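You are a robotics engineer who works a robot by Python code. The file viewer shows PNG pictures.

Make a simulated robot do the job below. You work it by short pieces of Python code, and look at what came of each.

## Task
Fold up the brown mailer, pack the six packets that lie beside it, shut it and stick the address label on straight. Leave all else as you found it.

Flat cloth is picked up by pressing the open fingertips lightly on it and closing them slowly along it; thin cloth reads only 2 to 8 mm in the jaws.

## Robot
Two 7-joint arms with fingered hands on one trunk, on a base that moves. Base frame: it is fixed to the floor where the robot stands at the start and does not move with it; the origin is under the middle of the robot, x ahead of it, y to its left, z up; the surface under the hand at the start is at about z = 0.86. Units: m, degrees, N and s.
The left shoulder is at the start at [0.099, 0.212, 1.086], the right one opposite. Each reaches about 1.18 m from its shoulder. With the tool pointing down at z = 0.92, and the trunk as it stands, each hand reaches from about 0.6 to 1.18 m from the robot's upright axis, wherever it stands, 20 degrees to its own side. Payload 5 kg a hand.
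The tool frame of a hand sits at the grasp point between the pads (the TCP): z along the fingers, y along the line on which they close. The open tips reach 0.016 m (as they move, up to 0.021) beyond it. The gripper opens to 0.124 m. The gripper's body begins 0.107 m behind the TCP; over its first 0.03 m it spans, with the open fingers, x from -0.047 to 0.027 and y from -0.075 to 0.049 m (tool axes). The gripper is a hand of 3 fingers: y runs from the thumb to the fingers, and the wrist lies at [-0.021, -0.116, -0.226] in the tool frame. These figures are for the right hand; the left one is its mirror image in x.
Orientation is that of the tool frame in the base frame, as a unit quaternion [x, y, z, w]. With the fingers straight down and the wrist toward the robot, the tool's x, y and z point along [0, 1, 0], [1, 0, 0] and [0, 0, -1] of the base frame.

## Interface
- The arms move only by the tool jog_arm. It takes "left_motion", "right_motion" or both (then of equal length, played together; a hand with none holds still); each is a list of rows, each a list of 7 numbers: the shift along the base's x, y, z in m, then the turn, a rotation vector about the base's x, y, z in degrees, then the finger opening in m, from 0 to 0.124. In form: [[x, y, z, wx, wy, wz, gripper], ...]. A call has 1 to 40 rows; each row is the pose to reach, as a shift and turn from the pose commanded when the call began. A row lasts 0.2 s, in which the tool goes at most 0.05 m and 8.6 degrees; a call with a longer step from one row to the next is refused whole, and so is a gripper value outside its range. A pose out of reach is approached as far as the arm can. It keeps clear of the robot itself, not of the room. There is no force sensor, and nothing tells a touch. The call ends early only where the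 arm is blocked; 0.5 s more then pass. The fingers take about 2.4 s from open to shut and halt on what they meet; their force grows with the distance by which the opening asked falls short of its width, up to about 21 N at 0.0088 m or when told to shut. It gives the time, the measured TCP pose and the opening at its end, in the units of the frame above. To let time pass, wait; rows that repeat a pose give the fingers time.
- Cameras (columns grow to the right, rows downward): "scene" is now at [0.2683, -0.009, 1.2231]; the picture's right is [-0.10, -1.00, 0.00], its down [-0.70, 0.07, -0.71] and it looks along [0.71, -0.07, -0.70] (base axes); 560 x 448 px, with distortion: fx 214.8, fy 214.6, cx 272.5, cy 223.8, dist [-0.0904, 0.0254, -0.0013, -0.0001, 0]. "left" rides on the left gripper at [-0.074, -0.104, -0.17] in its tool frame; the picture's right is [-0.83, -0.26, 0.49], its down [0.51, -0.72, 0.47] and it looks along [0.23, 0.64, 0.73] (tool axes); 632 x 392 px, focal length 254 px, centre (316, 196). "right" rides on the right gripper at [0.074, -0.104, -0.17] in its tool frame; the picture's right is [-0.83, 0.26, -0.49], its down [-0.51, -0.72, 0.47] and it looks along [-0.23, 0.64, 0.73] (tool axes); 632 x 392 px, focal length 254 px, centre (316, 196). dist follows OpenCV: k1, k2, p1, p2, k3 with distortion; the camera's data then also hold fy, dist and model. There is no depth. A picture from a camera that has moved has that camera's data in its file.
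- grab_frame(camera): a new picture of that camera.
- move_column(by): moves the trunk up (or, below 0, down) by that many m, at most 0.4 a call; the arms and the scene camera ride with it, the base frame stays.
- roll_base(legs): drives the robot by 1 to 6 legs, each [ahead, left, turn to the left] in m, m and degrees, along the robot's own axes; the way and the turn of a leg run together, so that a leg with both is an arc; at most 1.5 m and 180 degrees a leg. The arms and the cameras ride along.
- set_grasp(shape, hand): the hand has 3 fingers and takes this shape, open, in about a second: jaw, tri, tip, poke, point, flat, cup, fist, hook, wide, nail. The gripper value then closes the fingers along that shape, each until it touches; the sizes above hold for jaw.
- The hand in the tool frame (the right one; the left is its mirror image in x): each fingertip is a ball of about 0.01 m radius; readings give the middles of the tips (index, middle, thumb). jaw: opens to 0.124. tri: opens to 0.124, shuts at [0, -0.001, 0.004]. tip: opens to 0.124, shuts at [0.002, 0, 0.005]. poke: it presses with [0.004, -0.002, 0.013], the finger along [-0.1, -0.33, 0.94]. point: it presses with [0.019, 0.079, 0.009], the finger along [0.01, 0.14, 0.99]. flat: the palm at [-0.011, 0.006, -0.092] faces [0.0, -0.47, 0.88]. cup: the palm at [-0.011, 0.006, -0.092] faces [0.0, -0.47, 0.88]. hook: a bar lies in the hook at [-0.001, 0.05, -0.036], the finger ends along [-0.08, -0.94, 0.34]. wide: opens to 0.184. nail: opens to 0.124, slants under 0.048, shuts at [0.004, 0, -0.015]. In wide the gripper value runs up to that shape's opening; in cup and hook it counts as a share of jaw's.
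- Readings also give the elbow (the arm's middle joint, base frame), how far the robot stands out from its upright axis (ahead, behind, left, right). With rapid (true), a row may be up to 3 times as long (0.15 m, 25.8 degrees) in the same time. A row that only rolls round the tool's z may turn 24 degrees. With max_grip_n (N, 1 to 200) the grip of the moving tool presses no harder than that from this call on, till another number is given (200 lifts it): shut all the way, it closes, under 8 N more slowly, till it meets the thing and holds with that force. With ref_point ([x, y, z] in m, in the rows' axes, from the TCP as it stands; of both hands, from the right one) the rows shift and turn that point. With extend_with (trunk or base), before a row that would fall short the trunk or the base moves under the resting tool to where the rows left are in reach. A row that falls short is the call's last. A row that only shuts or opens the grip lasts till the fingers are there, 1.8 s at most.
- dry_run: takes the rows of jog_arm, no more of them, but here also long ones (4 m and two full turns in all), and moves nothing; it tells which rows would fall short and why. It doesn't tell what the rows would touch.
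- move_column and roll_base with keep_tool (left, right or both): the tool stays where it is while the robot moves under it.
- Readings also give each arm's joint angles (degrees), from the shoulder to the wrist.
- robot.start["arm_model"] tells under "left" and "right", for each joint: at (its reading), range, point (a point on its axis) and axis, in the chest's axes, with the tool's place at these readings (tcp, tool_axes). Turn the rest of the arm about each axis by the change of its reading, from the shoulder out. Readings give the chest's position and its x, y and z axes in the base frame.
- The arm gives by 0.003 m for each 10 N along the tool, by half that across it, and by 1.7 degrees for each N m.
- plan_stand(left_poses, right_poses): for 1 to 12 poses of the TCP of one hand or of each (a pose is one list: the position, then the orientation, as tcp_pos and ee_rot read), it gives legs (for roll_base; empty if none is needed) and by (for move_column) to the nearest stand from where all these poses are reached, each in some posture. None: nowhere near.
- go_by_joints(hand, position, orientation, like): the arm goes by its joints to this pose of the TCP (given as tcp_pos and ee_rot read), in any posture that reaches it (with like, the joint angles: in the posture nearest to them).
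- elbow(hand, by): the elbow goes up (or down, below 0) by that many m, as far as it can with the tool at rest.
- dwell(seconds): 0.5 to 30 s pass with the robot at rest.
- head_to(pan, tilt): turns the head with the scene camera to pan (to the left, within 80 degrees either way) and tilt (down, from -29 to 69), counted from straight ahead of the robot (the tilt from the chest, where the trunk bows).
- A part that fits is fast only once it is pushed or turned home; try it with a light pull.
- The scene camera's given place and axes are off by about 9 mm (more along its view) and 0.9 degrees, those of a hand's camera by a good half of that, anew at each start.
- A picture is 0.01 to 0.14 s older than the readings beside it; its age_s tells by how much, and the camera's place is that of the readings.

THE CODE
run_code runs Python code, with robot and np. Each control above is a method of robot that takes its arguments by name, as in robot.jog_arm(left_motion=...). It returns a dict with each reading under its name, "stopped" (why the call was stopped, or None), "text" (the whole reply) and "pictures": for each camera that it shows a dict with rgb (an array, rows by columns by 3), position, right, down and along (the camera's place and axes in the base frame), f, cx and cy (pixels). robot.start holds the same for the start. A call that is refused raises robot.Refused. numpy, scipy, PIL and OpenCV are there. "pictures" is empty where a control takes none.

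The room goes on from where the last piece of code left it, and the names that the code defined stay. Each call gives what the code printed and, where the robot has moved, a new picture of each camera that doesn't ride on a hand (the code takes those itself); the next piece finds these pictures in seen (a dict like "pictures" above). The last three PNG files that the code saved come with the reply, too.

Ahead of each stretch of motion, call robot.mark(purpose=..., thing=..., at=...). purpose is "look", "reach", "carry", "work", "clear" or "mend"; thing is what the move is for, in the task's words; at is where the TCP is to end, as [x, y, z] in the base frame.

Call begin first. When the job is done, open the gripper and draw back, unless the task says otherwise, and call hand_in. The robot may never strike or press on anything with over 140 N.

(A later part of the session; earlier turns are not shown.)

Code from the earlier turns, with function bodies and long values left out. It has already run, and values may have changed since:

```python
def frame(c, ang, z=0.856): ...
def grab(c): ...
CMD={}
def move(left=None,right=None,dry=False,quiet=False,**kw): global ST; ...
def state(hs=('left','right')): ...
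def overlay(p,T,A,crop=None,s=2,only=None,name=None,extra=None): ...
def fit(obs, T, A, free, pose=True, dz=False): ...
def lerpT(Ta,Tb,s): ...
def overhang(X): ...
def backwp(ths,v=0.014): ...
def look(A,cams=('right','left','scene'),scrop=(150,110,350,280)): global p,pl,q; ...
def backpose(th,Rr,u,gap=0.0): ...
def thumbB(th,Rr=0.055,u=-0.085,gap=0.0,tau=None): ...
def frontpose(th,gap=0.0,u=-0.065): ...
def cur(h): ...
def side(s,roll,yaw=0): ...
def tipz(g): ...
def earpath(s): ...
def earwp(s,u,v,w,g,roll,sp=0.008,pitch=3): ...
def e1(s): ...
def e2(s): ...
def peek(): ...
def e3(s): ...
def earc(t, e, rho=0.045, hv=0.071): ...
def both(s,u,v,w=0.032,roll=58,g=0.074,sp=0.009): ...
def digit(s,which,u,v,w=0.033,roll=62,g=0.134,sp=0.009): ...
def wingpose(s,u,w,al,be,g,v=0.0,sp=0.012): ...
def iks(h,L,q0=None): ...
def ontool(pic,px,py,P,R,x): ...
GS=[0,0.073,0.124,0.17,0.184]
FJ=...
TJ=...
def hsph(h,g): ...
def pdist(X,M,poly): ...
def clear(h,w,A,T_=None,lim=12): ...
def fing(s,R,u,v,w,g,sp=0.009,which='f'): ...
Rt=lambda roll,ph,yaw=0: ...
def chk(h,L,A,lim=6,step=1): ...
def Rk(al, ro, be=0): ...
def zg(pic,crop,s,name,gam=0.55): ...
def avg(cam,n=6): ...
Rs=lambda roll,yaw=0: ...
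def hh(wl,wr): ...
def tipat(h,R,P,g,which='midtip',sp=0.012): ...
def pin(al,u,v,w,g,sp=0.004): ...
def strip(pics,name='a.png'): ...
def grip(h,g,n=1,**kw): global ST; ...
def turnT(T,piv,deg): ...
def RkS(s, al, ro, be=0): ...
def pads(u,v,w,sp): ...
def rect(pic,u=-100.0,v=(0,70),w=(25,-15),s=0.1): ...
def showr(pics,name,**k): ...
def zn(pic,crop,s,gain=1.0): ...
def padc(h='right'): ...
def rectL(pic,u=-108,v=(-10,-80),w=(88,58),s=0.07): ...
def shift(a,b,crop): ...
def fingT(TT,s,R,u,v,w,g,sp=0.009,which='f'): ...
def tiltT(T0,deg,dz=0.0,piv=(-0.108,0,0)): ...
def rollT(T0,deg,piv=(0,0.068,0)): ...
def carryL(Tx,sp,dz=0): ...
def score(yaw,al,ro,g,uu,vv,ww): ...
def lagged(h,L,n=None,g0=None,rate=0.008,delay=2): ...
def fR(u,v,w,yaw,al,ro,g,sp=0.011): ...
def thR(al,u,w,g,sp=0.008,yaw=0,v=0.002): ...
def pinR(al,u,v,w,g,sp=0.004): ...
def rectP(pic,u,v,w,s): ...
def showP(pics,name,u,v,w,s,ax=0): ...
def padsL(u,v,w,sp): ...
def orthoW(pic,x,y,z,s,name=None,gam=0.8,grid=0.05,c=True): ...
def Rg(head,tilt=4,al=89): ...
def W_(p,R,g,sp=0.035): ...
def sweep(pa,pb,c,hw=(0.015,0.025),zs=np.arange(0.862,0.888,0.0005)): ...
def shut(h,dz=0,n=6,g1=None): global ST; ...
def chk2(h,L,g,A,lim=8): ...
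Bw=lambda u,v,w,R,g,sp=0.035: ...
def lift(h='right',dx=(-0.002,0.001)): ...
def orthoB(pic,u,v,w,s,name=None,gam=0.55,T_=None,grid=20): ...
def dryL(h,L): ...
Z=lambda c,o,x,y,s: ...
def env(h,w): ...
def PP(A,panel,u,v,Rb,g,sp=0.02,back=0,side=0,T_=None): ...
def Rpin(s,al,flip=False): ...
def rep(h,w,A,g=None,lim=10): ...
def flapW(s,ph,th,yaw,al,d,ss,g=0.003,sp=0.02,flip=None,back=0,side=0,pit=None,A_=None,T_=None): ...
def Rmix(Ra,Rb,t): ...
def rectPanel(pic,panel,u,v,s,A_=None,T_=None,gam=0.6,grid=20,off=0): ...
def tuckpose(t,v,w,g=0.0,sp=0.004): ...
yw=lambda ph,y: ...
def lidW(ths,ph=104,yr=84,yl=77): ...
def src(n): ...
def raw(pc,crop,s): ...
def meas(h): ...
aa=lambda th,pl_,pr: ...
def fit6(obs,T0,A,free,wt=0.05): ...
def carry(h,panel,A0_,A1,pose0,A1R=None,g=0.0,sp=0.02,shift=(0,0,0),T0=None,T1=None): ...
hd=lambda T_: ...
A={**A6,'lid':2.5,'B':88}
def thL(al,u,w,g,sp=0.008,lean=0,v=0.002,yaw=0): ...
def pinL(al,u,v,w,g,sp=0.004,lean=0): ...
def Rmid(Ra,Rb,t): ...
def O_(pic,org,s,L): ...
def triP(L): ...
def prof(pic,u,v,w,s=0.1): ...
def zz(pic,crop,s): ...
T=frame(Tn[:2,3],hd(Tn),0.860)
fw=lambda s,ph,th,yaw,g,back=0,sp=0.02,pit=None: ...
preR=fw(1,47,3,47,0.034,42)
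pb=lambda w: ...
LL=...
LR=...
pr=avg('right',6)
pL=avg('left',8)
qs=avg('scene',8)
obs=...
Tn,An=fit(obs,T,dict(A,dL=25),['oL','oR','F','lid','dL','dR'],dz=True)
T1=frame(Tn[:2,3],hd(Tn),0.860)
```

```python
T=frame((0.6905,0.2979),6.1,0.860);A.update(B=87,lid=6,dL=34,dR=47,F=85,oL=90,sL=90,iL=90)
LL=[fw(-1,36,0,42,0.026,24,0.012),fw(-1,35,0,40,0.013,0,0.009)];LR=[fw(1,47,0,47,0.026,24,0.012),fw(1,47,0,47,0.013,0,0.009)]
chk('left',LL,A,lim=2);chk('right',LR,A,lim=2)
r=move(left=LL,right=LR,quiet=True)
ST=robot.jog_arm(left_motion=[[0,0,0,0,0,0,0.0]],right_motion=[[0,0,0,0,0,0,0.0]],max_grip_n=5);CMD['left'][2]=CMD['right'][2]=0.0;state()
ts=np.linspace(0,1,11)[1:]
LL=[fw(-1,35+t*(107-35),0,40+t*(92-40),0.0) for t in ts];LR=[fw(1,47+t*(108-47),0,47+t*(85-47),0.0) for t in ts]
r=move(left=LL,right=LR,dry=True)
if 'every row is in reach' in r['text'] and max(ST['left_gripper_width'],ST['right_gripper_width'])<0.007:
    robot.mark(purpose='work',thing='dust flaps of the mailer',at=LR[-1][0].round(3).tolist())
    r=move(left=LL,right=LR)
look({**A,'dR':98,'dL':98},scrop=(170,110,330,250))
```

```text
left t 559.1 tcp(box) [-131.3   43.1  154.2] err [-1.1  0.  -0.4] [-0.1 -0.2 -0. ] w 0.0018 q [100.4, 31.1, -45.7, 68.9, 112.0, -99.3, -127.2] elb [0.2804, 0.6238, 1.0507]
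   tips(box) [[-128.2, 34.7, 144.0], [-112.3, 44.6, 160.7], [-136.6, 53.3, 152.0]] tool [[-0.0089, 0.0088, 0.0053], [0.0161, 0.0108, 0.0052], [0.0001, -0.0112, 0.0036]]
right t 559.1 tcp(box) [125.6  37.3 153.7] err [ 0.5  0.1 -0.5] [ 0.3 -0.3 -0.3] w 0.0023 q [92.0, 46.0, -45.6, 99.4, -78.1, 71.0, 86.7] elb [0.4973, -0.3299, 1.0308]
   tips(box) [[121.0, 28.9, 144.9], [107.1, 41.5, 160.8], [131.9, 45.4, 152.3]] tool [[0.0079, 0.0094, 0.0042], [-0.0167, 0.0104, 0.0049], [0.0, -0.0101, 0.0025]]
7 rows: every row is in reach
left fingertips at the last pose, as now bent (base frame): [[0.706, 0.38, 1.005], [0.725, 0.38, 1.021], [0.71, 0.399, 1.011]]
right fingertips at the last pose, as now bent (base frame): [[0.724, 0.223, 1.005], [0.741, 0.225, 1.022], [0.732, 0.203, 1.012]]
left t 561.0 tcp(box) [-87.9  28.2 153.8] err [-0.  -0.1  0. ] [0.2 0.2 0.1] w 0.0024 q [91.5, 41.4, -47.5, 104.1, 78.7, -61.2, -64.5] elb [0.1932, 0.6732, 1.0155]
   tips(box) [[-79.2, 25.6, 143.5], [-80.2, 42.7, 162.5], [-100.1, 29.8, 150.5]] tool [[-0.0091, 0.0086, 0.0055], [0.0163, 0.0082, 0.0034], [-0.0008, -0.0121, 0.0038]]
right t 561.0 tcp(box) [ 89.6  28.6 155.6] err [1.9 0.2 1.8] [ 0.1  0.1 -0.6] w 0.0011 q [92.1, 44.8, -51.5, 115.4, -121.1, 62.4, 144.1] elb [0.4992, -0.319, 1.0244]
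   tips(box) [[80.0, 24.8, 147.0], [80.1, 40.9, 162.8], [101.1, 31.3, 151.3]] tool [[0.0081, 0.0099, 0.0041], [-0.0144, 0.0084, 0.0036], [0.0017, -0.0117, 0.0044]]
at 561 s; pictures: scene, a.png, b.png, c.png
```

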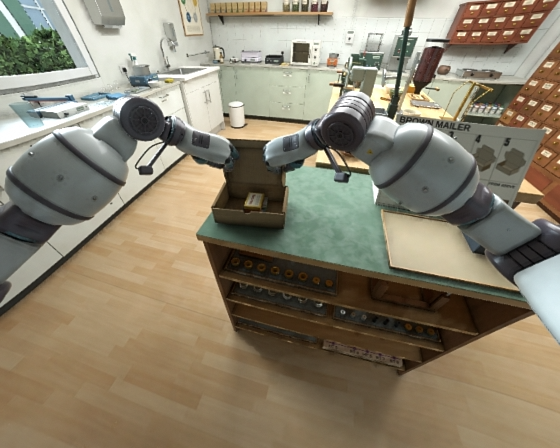

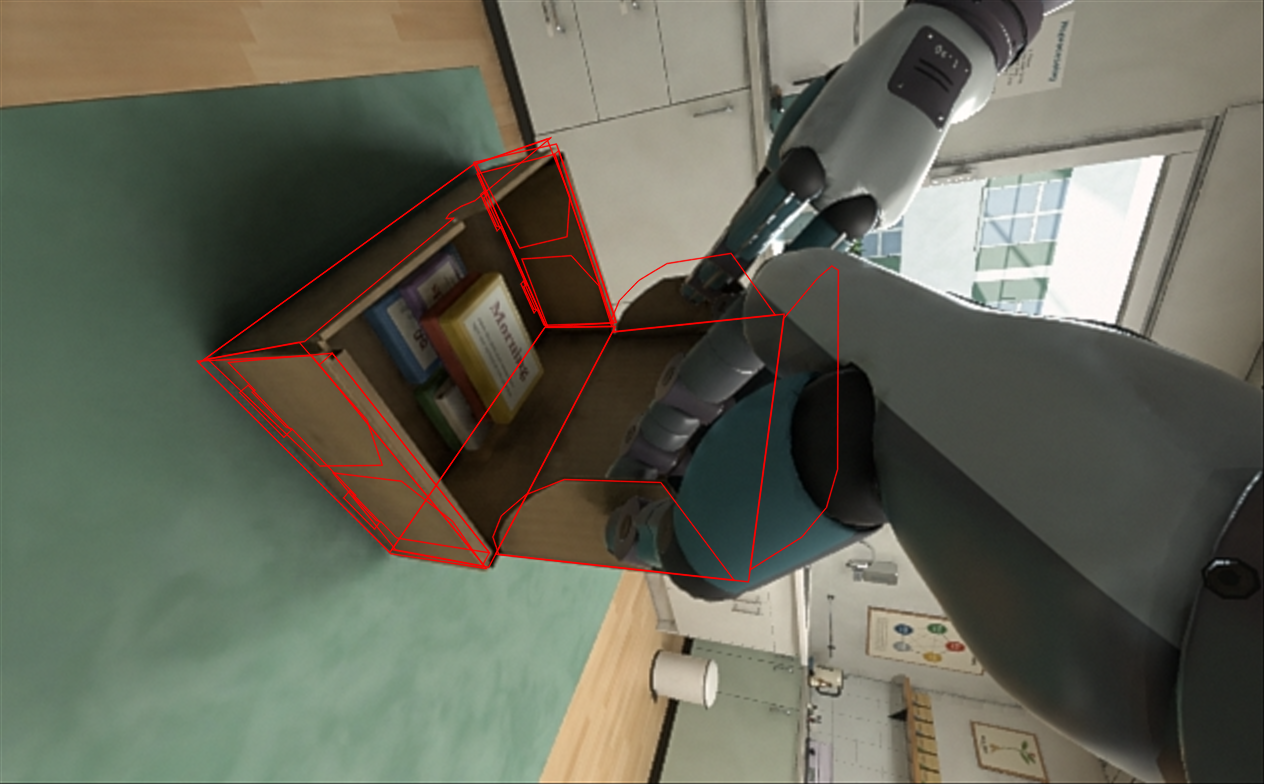

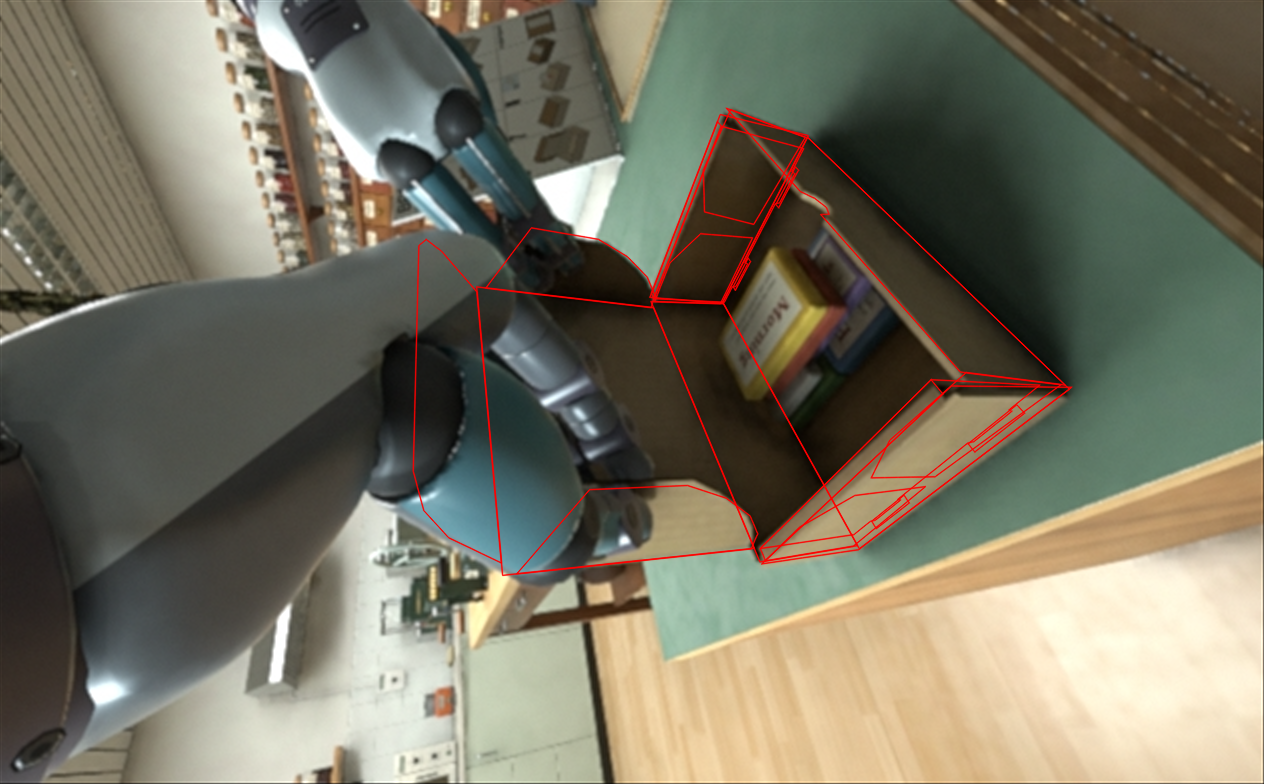

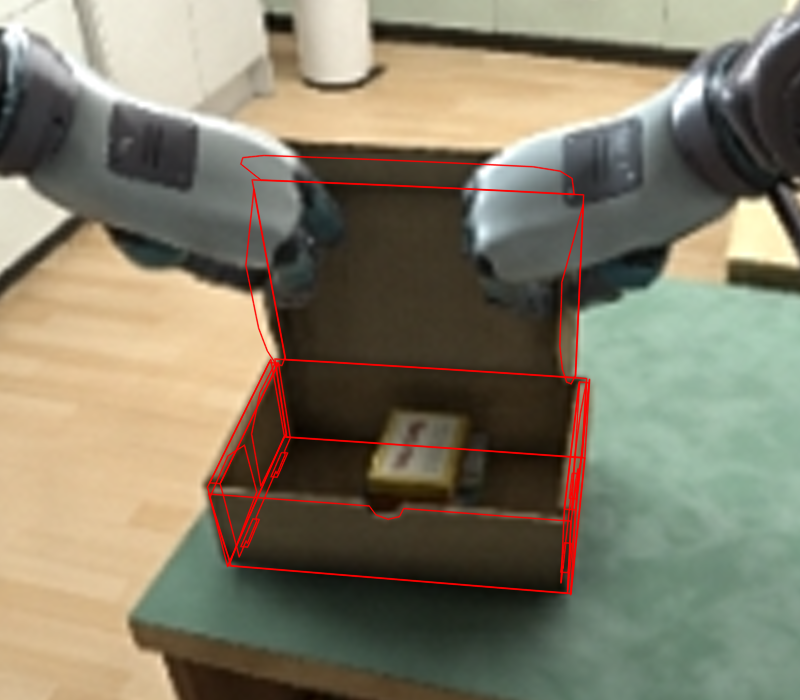

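```python
def Ath(th): 
    B=np.interp(th,[3,30],[87,89.5]);return dict(A,B=B,lid=90+th-B)
def lidW2(ths,phL=107,phR=108,yl=92,yr=85):
    return [flapW(-1,phL,0,yl,50,36,88,0.0,0.01,flip=True,A_=Ath(t)) for t in ths],[flapW(1,phR,0,yr,50,36,88,0.0,0.01,flip=True,A_=Ath(t)) for t in ths]
LLa,LRa=lidW2([7,12,17,23]);LLb,LRb=lidW2([28,33,38,42],105,106,92,84)
r=move(left=LLa+LLb,right=LRa+LRb,dry=True)
a=dict(Ath(42),dL=96,dR=96);print(clear('right',LRb[-1],a,lim=25),clear('left',LLb[-1],a,lim=25),hh(LLb[-1],LRb[-1]))
if 'every row is in reach' in r['text']:
    robot.mark(purpose='work',thing='lid of the mailer',at=LRb[-1][0].round(3).tolist())
    r=move(left=LLa,right=LRa)
    pr=avg('right',6);pL=avg('left',6)
    overlay(grab('left'),T,dict(Ath(23),dL=100,dR=98),(230,60,560,330),4,name='a.png');overlay(grab('right'),T,dict(Ath(23),dL=100,dR=98),(80,60,400,330),4,name='b.png')
    overlay(grab('scene'),T,dict(Ath(23),dL=100,dR=98),(170,110,330,250),6,name='c.png')
```

```text
7 rows: every row is in reach
left fingertips at the last pose, as now bent (base frame): [[0.664, 0.375, 0.958], [0.666, 0.377, 0.983], [0.661, 0.396, 0.965]]
right fingertips at the last pose, as now bent (base frame): [[0.681, 0.216, 0.958], [0.683, 0.216, 0.981], [0.685, 0.196, 0.967]]
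{'lid': ('midtip', 12), 'tuck': ('mid0', 20), 'dR': ('thtip', -8)} {'lid': ('midtip', 11), 'tuck': ('mid0', 16), 'dL': ('thtip', -8)} ('mid1', 'mid1', 76)
left t 562.3 tcp(box) [-88.1  -1.6 134.5] err [-0.2  0.2  0.4] [ 0.1 -0.1  0.3] w 0.0015 q [78.8, 48.3, -45.0, 116.5, 64.6, -41.3, -67.4] elb [0.1132, 0.6893, 0.9703]
   tips(box) [[-79.3, -0.5, 124.0], [-80.5, 9.2, 147.6], [-100.0, 1.6, 132.4]] tool [[-0.0091, 0.0086, 0.0055], [0.0163, 0.0082, 0.0034], [-0.0001, -0.0118, 0.0041]]
right t 562.3 tcp(box) [ 89.2  -1.8 135.1] err [ 1.6 -0.2  0.9] [-0.1  0.2 -0.4] w 0.0011 q [82.5, 47.8, -52.7, 126.9, -148.2, 54.6, 148.0] elb [0.4627, -0.3471, 0.982]
   tips(box) [[79.6, -2.5, 125.7], [79.8, 7.3, 146.0], [100.2, 1.5, 134.2]] tool [[0.0081, 0.0099, 0.0041], [-0.0144, 0.0084, 0.0036], [0.0, -0.0112, 0.0028]]
at 562 s; pictures: scene, a.png, b.png, c.png
```

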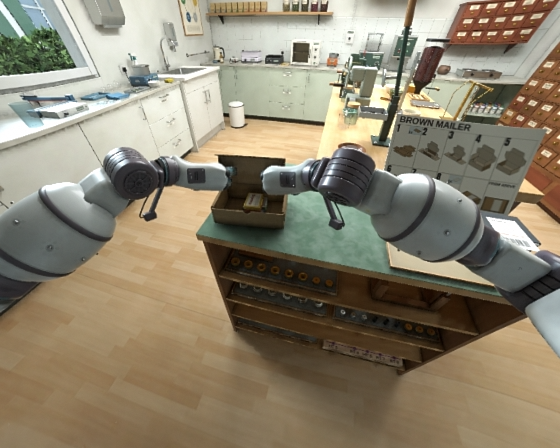

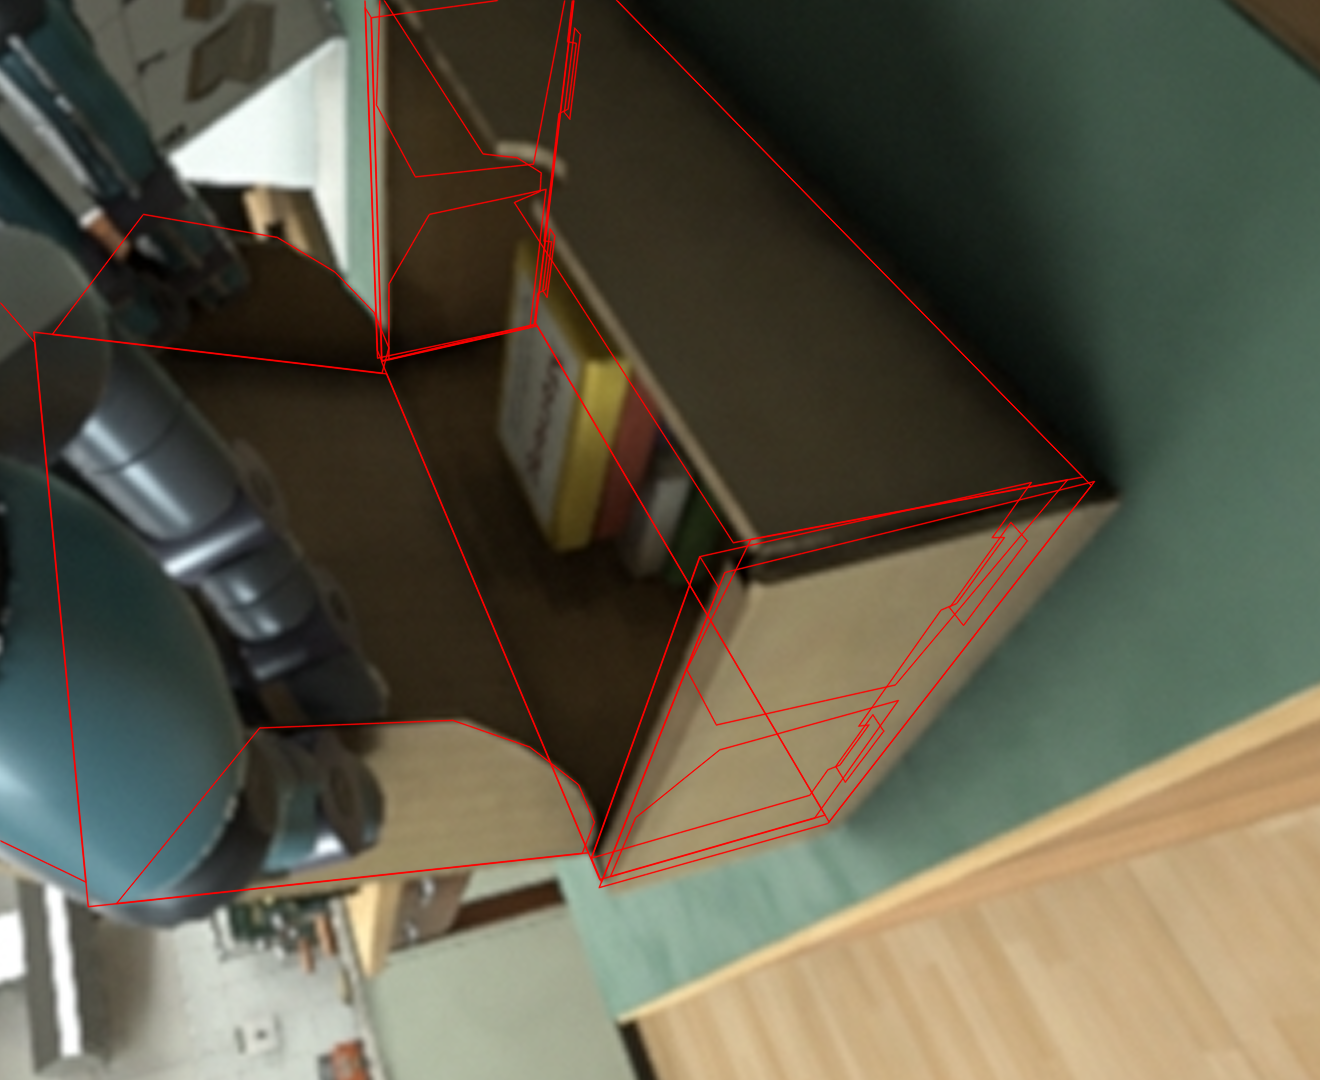

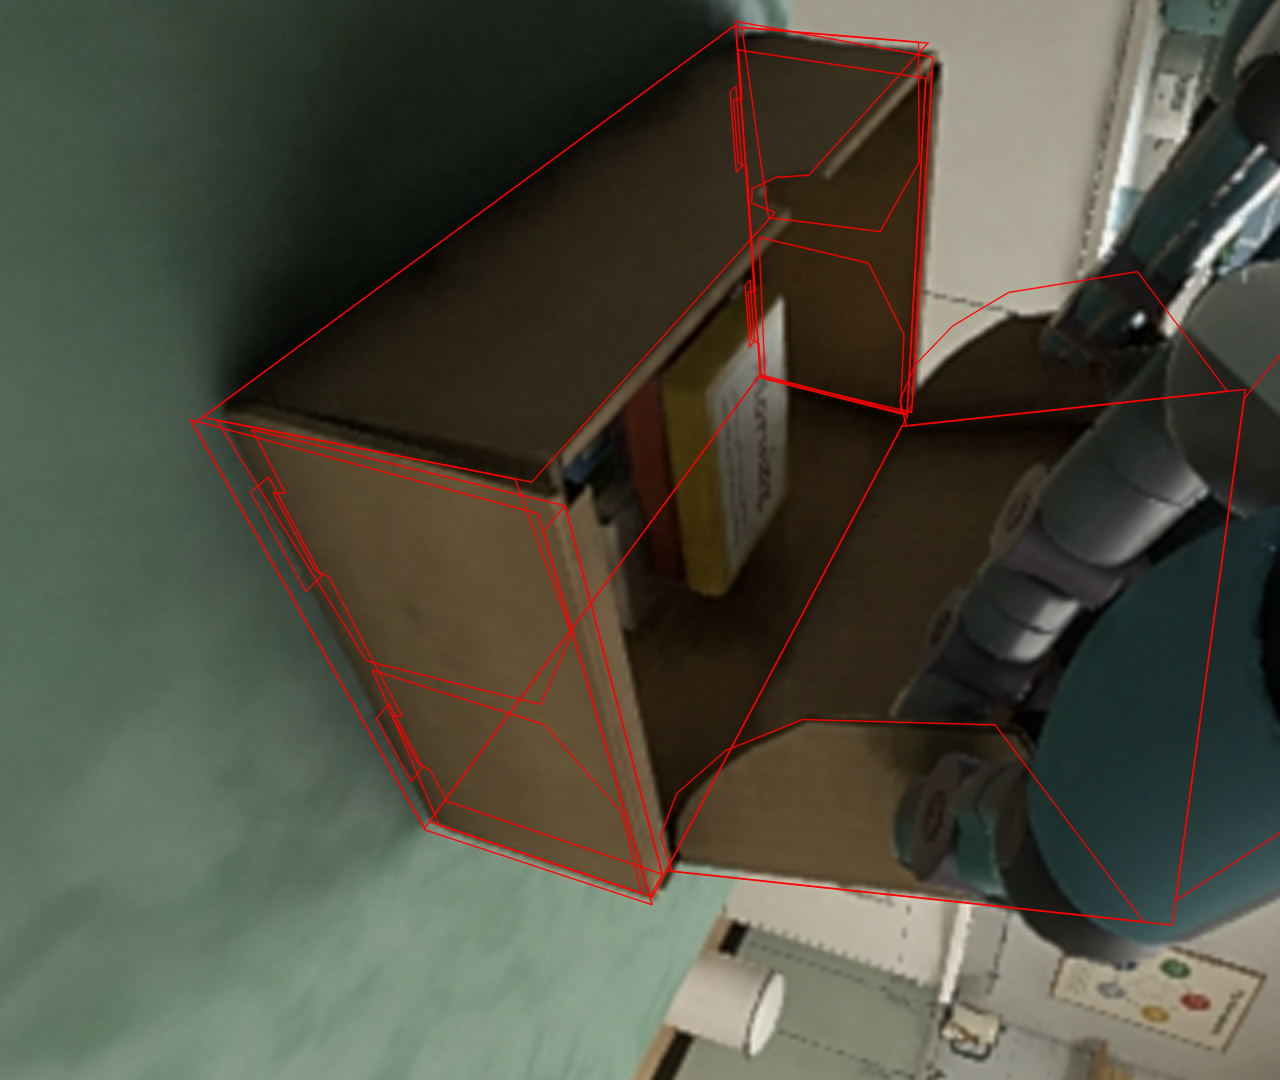

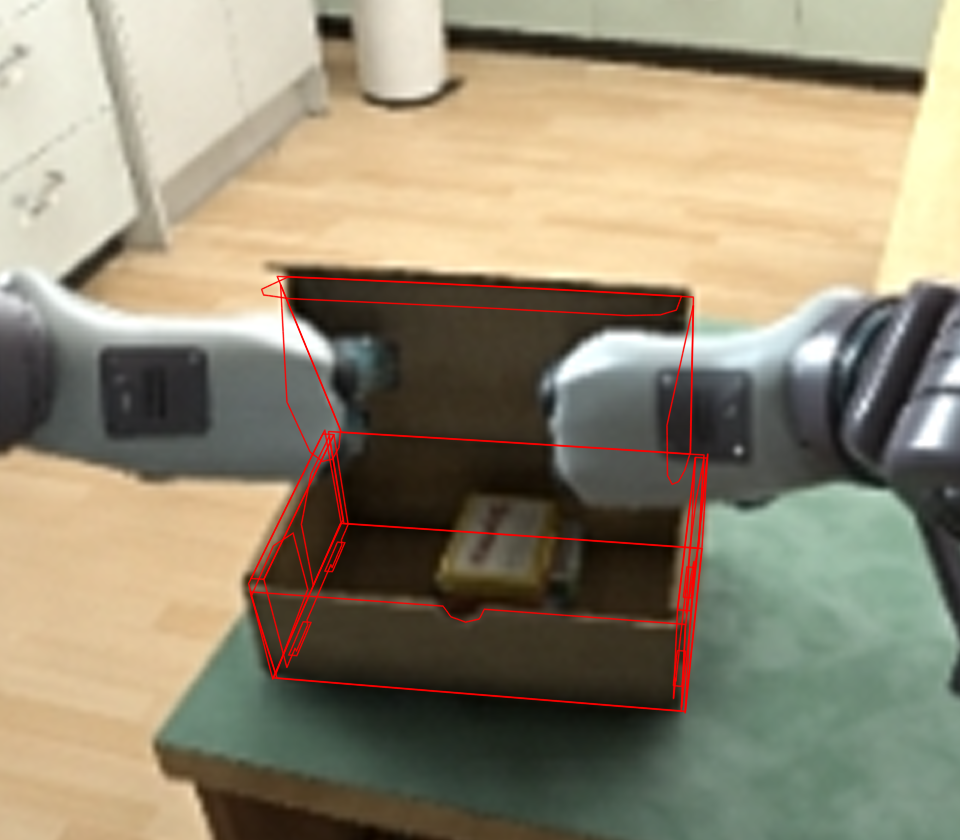

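```python
zg(pL,(335,225,415,295),12,'a.png',0.6);zg(pr,(210,225,300,295),12,'b.png',0.6)
obs=O_(pL,(230,60),4,[(1120,500,'oL',-109,-68),(752,587,'oL',-173,-68),(848,822,'oL',-109,68),(603,893,'oL',-173,68),(455,720,'dL',-153,194),(278,237,'dR',153,194)])+O_(pr,(80,60),4,[(222,408,'oR',109,-68),(553,492,'oR',173,-68),(428,818,'oR',109,68),(655,900,'oR',173,68),(805,722,'dR',153,194),(1015,727,'dR',153,237),(940,55,'F',-106,-131),(1015,316,'dL',-153,194)])
Tn,An=fit(obs,T,dict(Ath(23),dL=100,dR=98),['F','lid','dL','dR'],dz=True)
T6,A6=fit6(obs,T,dict(Ath(23),dL=100,dR=98),['F','lid','dL','dR'])
```

```text
pose [689.5 301.4   5.9 858.9] {'F': 89.2, 'lid': 22.6, 'dL': 105.9, 'dR': 94.4} res [-1.5, -0.3, -1.7, 0.9, -2.9, 3.4, 1.7, 1.7, -2.5, -0.0, -0.5, 0.3, -4.0, -1.4, -2.1, 0.1, 1.3, 0.0, -0.1, -2.4, 0.5, -0.5, -3.3, 0.5, -2.8, -0.0, -0.8, -3.5]
d [-2.3 -0.8 -1.6 -0.6 -0.8 -0.6] {'F': 88.3, 'lid': 22.8, 'dL': 106.7, 'dR': 94.0} res [-1.1, -1.0, -0.1, 1.8, -1.7, 1.4, 3.6, 0.6, -0.7, -0.2, -1.0, 0.4, -3.2, -1.4, 0.5, 0.3, 0.3, 1.0, -0.2, -1.7, 1.2, -0.2, -2.2, 0.3, -3.8, -0.0, -2.4, -2.6]
at 562 s; pictures: a.png, b.png
```

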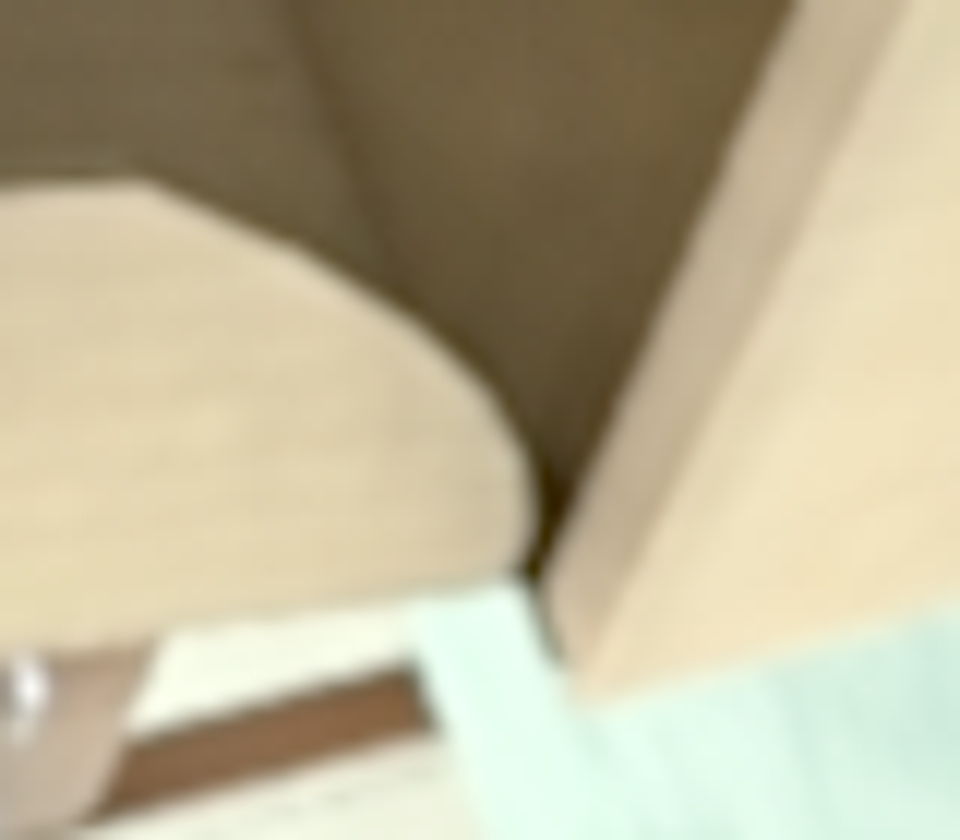

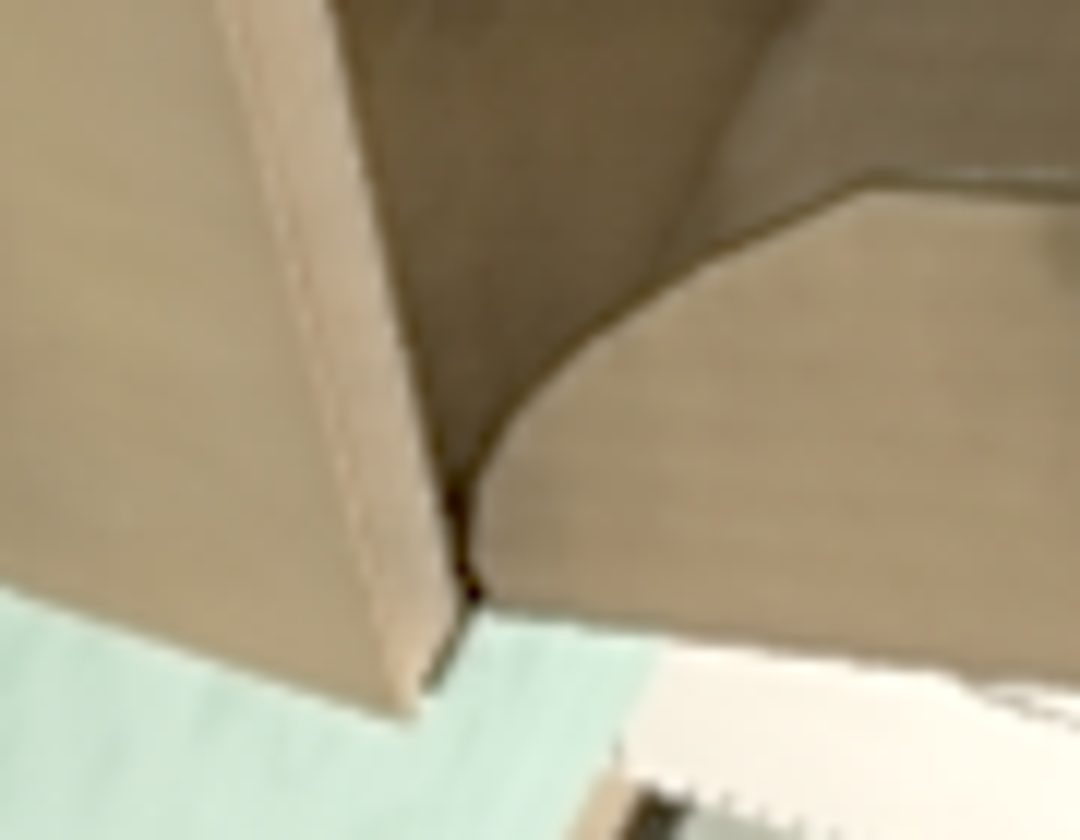

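```python
LLb,LRb=lidW2([27,31,35,39,43],105,109,92,84)
r=move(left=LLb,right=LRb,dry=True)
if 'every row is in reach' in r['text']:
    r=move(left=LLb,right=LRb)
    pr=avg('right',6);pL=avg('left',6);a=dict(Ath(42),dL=102,dR=96,F=88)
    overlay(grab('left'),T,a,(230,20,600,330),3,name='a.png');overlay(grab('right'),T,a,(30,20,400,330),3,name='b.png')
    overlay(grab('scene'),T,a,(170,110,330,250),6,name='c.png')
```

```text
4 rows: every row is in reach
left fingertips at the last pose, as now bent (base frame): [[0.664, 0.375, 0.956], [0.665, 0.377, 0.981], [0.661, 0.396, 0.965]]
right fingertips at the last pose, as now bent (base frame): [[0.681, 0.218, 0.957], [0.683, 0.218, 0.98], [0.683, 0.198, 0.967]]
left t 563.8 tcp(box) [-88.9 -22.8 105. ] err [ 0.2 -0.4 -0.7] [ 0.1  0.  -0. ] w 0.0018 q [64.0, 50.5, -42.1, 120.0, 49.9, -18.8, -74.6] elb [0.0467, 0.6807, 0.923]
   tips(box) [[-80.2, -18.2, 95.5], [-81.2, -17.2, 121.0], [-101.1, -20.4, 103.7]] tool [[-0.0091, 0.0086, 0.0055], [0.0163, 0.0082, 0.0034], [-0.0007, -0.0121, 0.0028]]
right t 563.8 tcp(box) [ 88.3 -21.7 109.1] err [1.2 0.1 2.9] [-0.1  0.3 -0.3] w 0.001 q [48.6, 28.0, -25.7, 130.5, -163.7, 48.5, 111.7] elb [0.309, -0.269, 0.7794]
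   tips(box) [[78.8, -19.3, 99.9], [78.6, -17.0, 122.3], [99.3, -18.1, 109.5]] tool [[0.0081, 0.0099, 0.0041], [-0.0144, 0.0084, 0.0036], [0.0, -0.0112, 0.0028]]
at 564 s; pictures: scene, a.png, b.png, c.png
```

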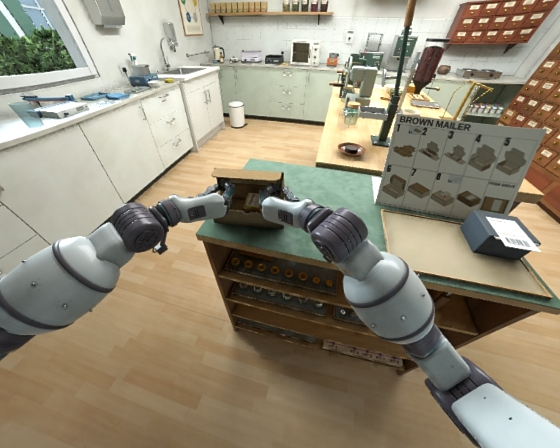

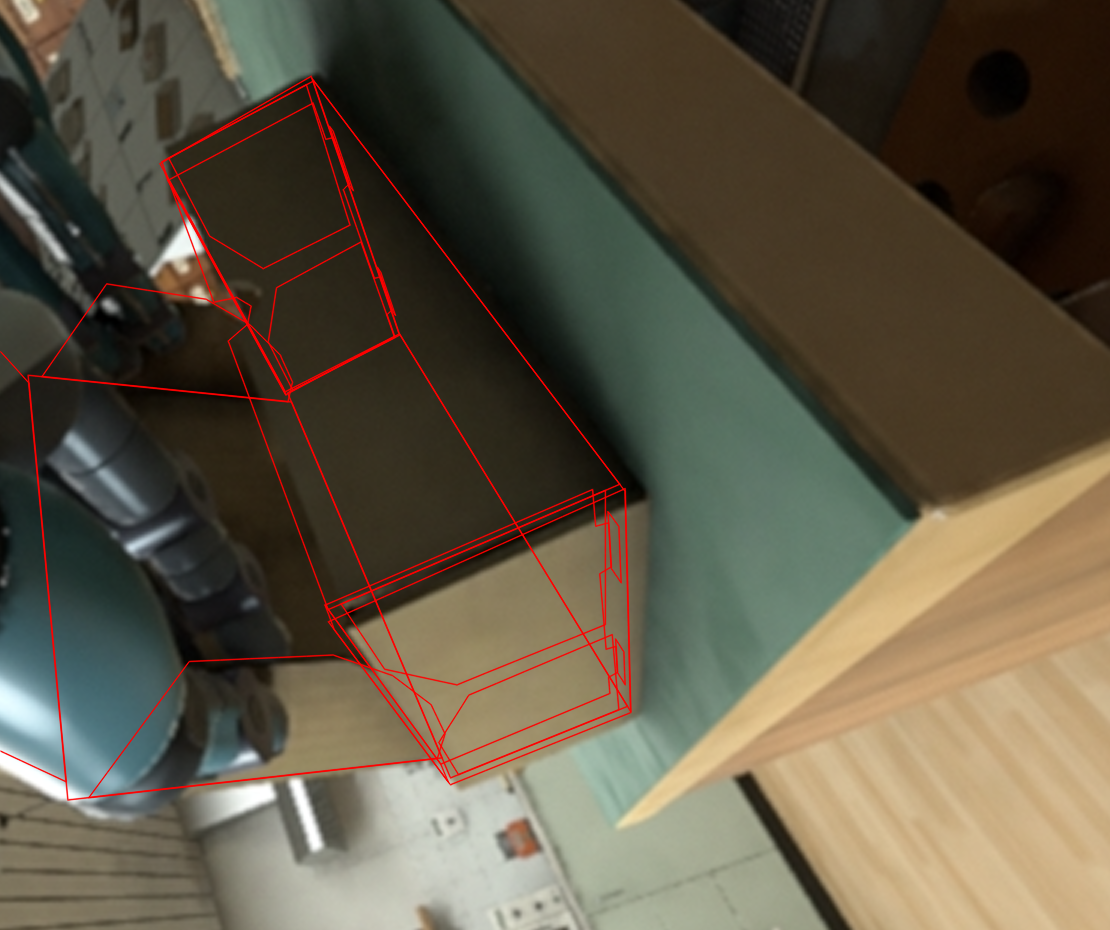

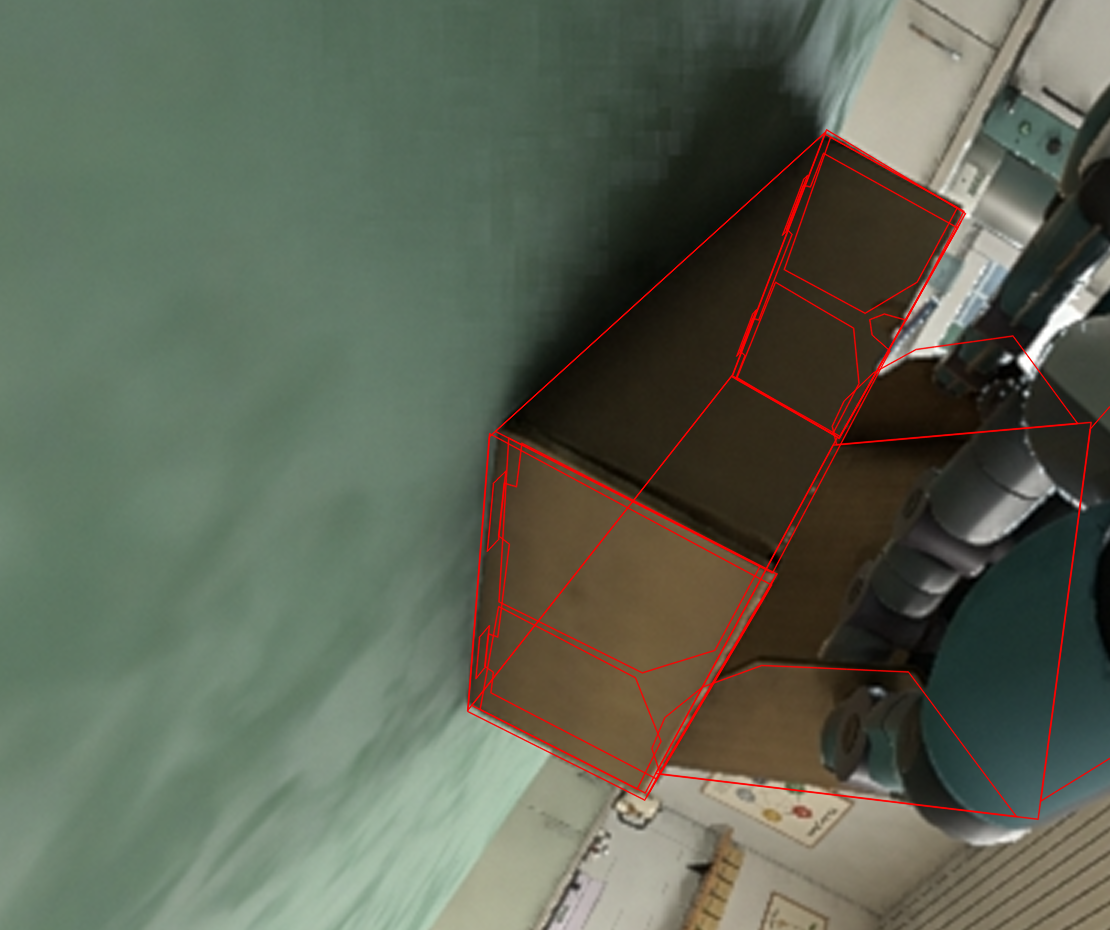

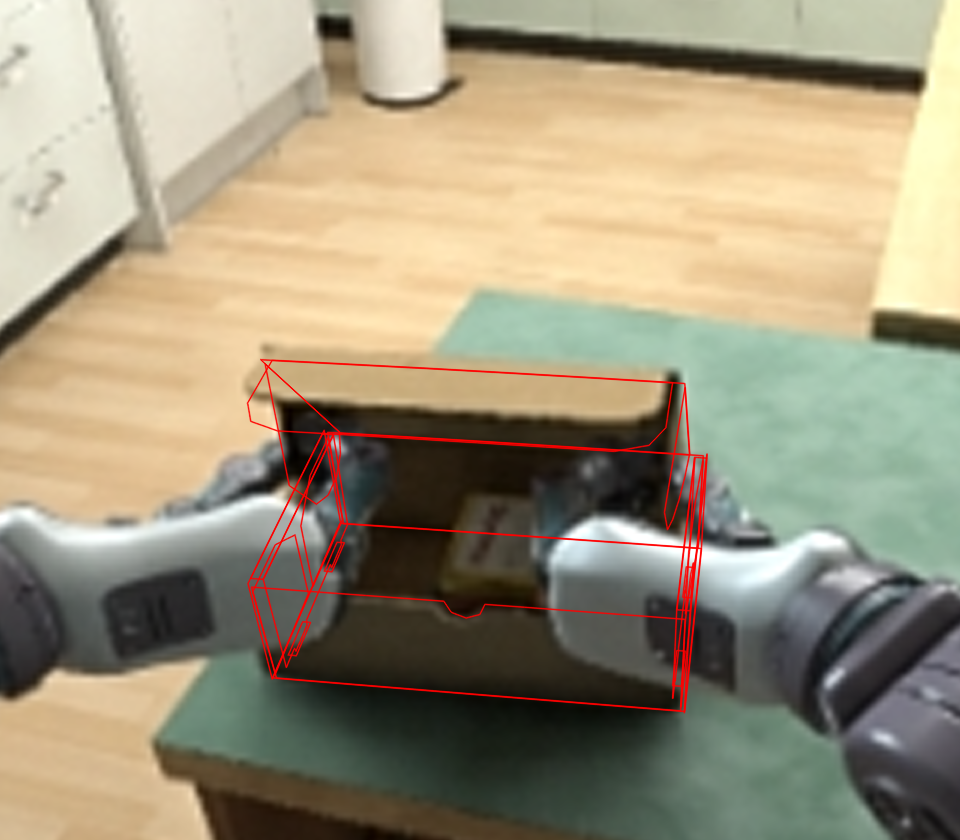

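```python
qs=avg('scene',12);zg(qs,(200,155,300,235),12,'c.png',0.7)
zg(pL,(230,20,470,300),4,'a.png',0.5);zg(pr,(170,40,400,310),4,'b.png',0.5)
```

```text
at 564 s; pictures: c.png, a.png, b.png
```

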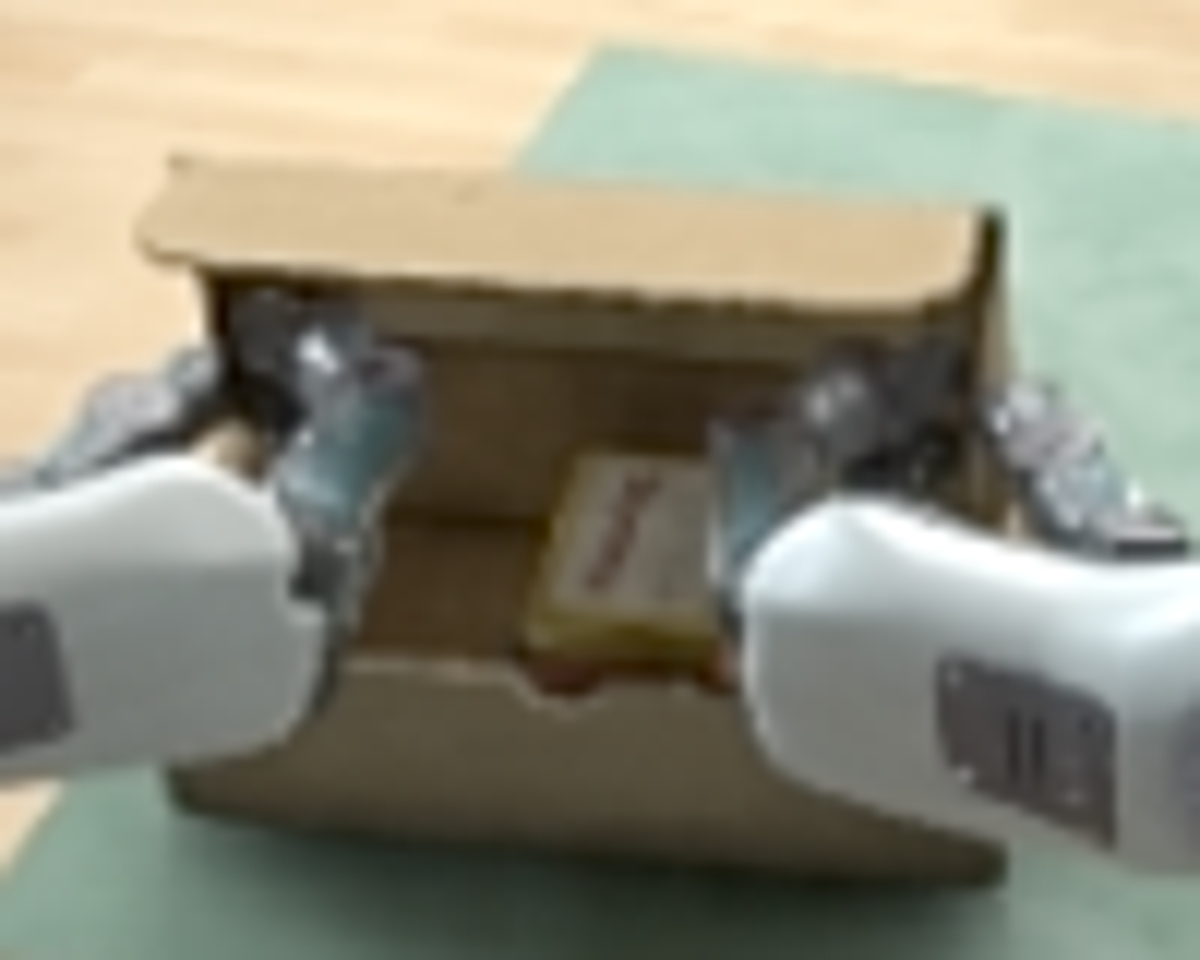

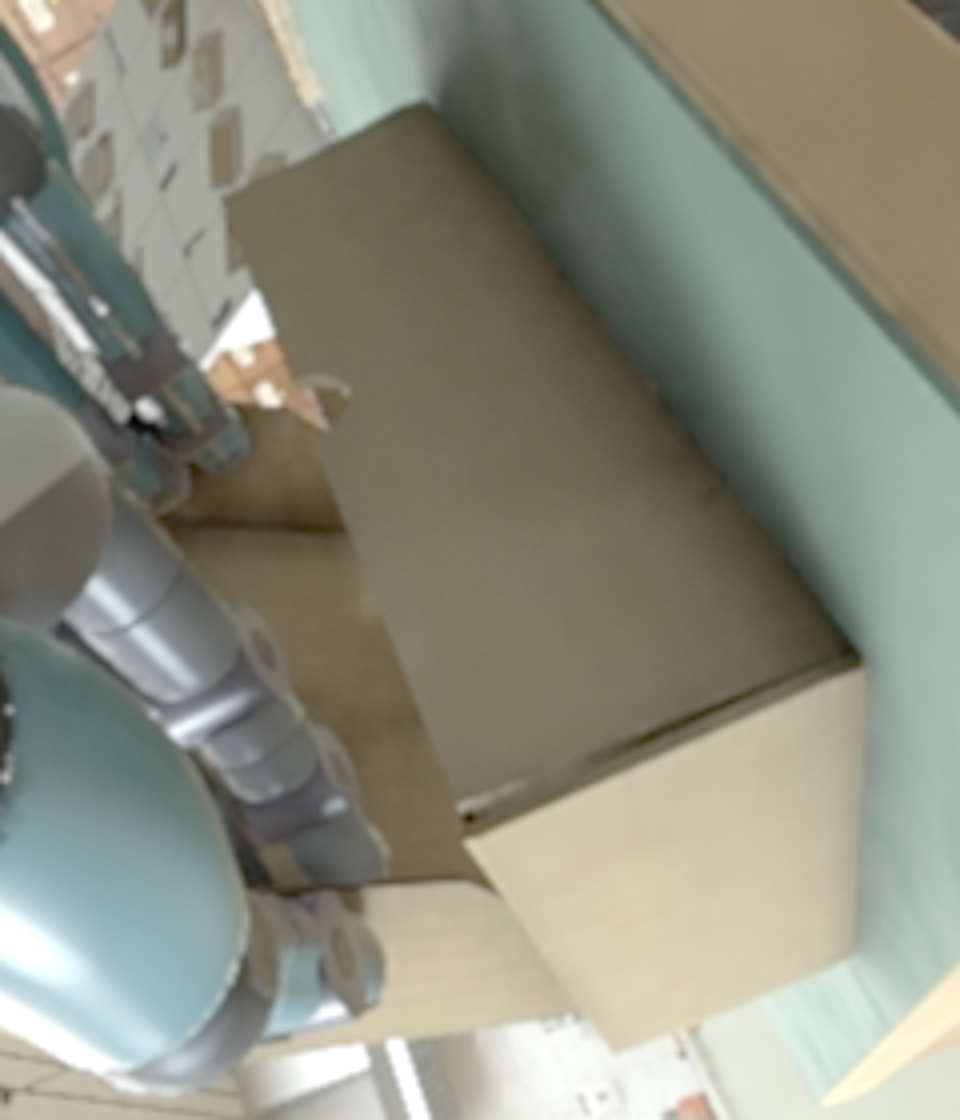

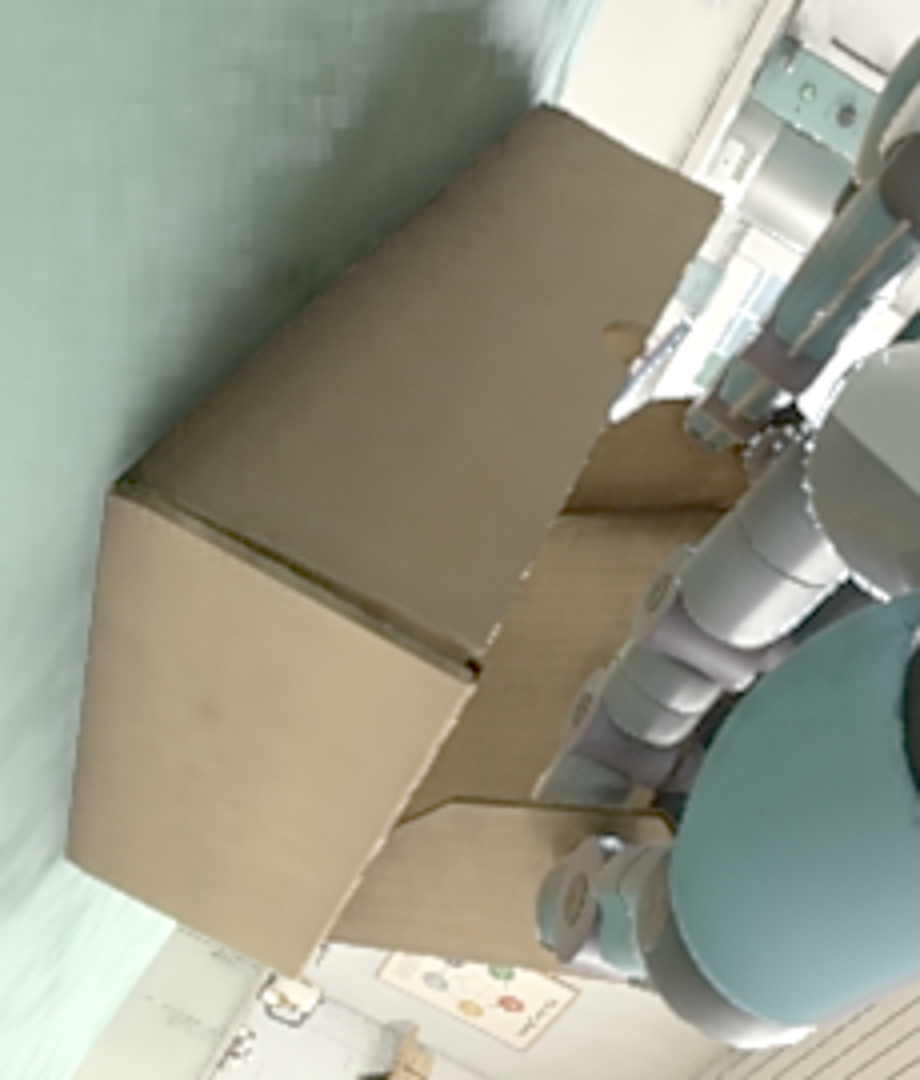

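```python
obs=O_(pL,(230,20),4,[(866,668,'oL',-109,-68),(465,842,'oL',-173,-68),(855,953,'oL',-109,68),(618,1053,'oL',-173,68),(225,198,'F',106,-131),(425,102,'F',108,-67),(465,882,'dL',-153,194)])+O_(pr,(170,40),4,[(108,490,'oR',109,-68),(473,685,'oR',173,-68),(66,857,'oR',109,68),(300,978,'oR',173,68),(722,198,'F',-106,-131),(545,102,'F',-108,-67),(455,802,'dR',153,194),(660,815,'dR',153,237),(652,402,'dL',-153,194)])+O_(qs,(200,155),12,[(178,805,'F',-108,-67),(1005,885,'F',108,-67),(170,158,'lid',-98.5,262),(1000,208,'lid',98.5,262),(200,265,'tuck',-73,318),(880,310,'tuck',73,318),(565,712,'F',0,-121)])
Tn,An=fit(obs,T,dict(Ath(41),dL=100,dR=96,F=88,tuck=42),['F','lid','dL','dR','tuck'],dz=True)
T6,A6=fit6(obs,T,dict(Ath(41),dL=100,dR=96,F=88,tuck=42),['F','lid','dL','dR','tuck'])
print(GS,FJ[:,:,:].round(0).tolist(),TJ.round(0).tolist())
```

```text
pose [691.9 300.3   5.5 857.6] {'F': 85.0, 'lid': 40.6, 'dL': 104.6, 'dR': 95.8, 'tuck': 40.2} res [-2.9, 1.1, -0.4, 1.0, -1.1, 1.2, -0.9, -0.2, -0.8, 2.5, 0.9, 1.4, -4.4, -0.2, -2.8, -0.9, -2.8, -0.5, -0.7, 1.4, -1.4, 0.1, -0.1, -1.3, -2.7, -0.8, 1.2, 0.2, -1.1, -0.1, 1.8, -1.7, 0.5, 1.1, -0.3, 0.5, -0.5, 0.9, 0.4, 1.0, -1.1, 0.1, -1.5, -0.0, -0.0, -0.1]
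d [-1.9  1.2 -2.4 -0.5 -0.4 -0.7] {'F': 85.0, 'lid': 41.1, 'dL': 104.4, 'dR': 95.3, 'tuck': 40.0} res [-2.7, 0.6, 0.2, 1.5, 0.0, 0.2, 0.3, -0.7, -2.0, 3.1, -0.5, 1.3, -3.0, -0.2, -0.8, -0.5, -0.6, -0.0, -0.7, 1.6, -1.1, 0.2, -0.3, -1.3, -2.8, -1.1, 1.4, 0.4, -0.8, -0.1, 1.1, -2.1, 0.6, 1.2, -0.2, 0.4, -0.7, 1.2, 0.0, 0.9, -1.4, 0.3, -2.0, -0.2, -0.1, -0.3]
[0, 0.073, 0.124, 0.17, 0.184] [[[38.0, -95.0], [40.0, -41.0], [22.0, -13.0], [9.0, 5.0]], [[38.0, -95.0], [60.0, -45.0], [55.0, -14.0], [46.0, 5.0]], [[38.0, -95.0], [70.0, -52.0], [75.0, -20.0], [72.0, 4.0]], [[38.0, -95.0], [77.0, -60.0], [91.0, -34.0], [94.0, -12.0]], [[38.0, -95.0], [80.0, -63.0], [96.0, -39.0], [102.0, -19.0]]] [[[-20.0, -100.0], [-32.0, -55.0], [-22.0, -16.0], [-9.0, 3.0]], [[-20.0, -100.0], [-50.0, -62.0], [-55.0, -20.0], [-47.0, 4.0]], [[-20.0, -100.0], [-57.0, -66.0], [-71.0, -24.0], [-72.0, 2.0]], [[-20.0, -100.0], [-62.0, -70.0], [-82.0, -33.0], [-96.0, -13.0]], [[-20.0, -100.0], [-64.0, -72.0], [-86.0, -38.0], [-103.0, -20.0]]]
at 564 s; pictures: none, as the robot has not moved
```

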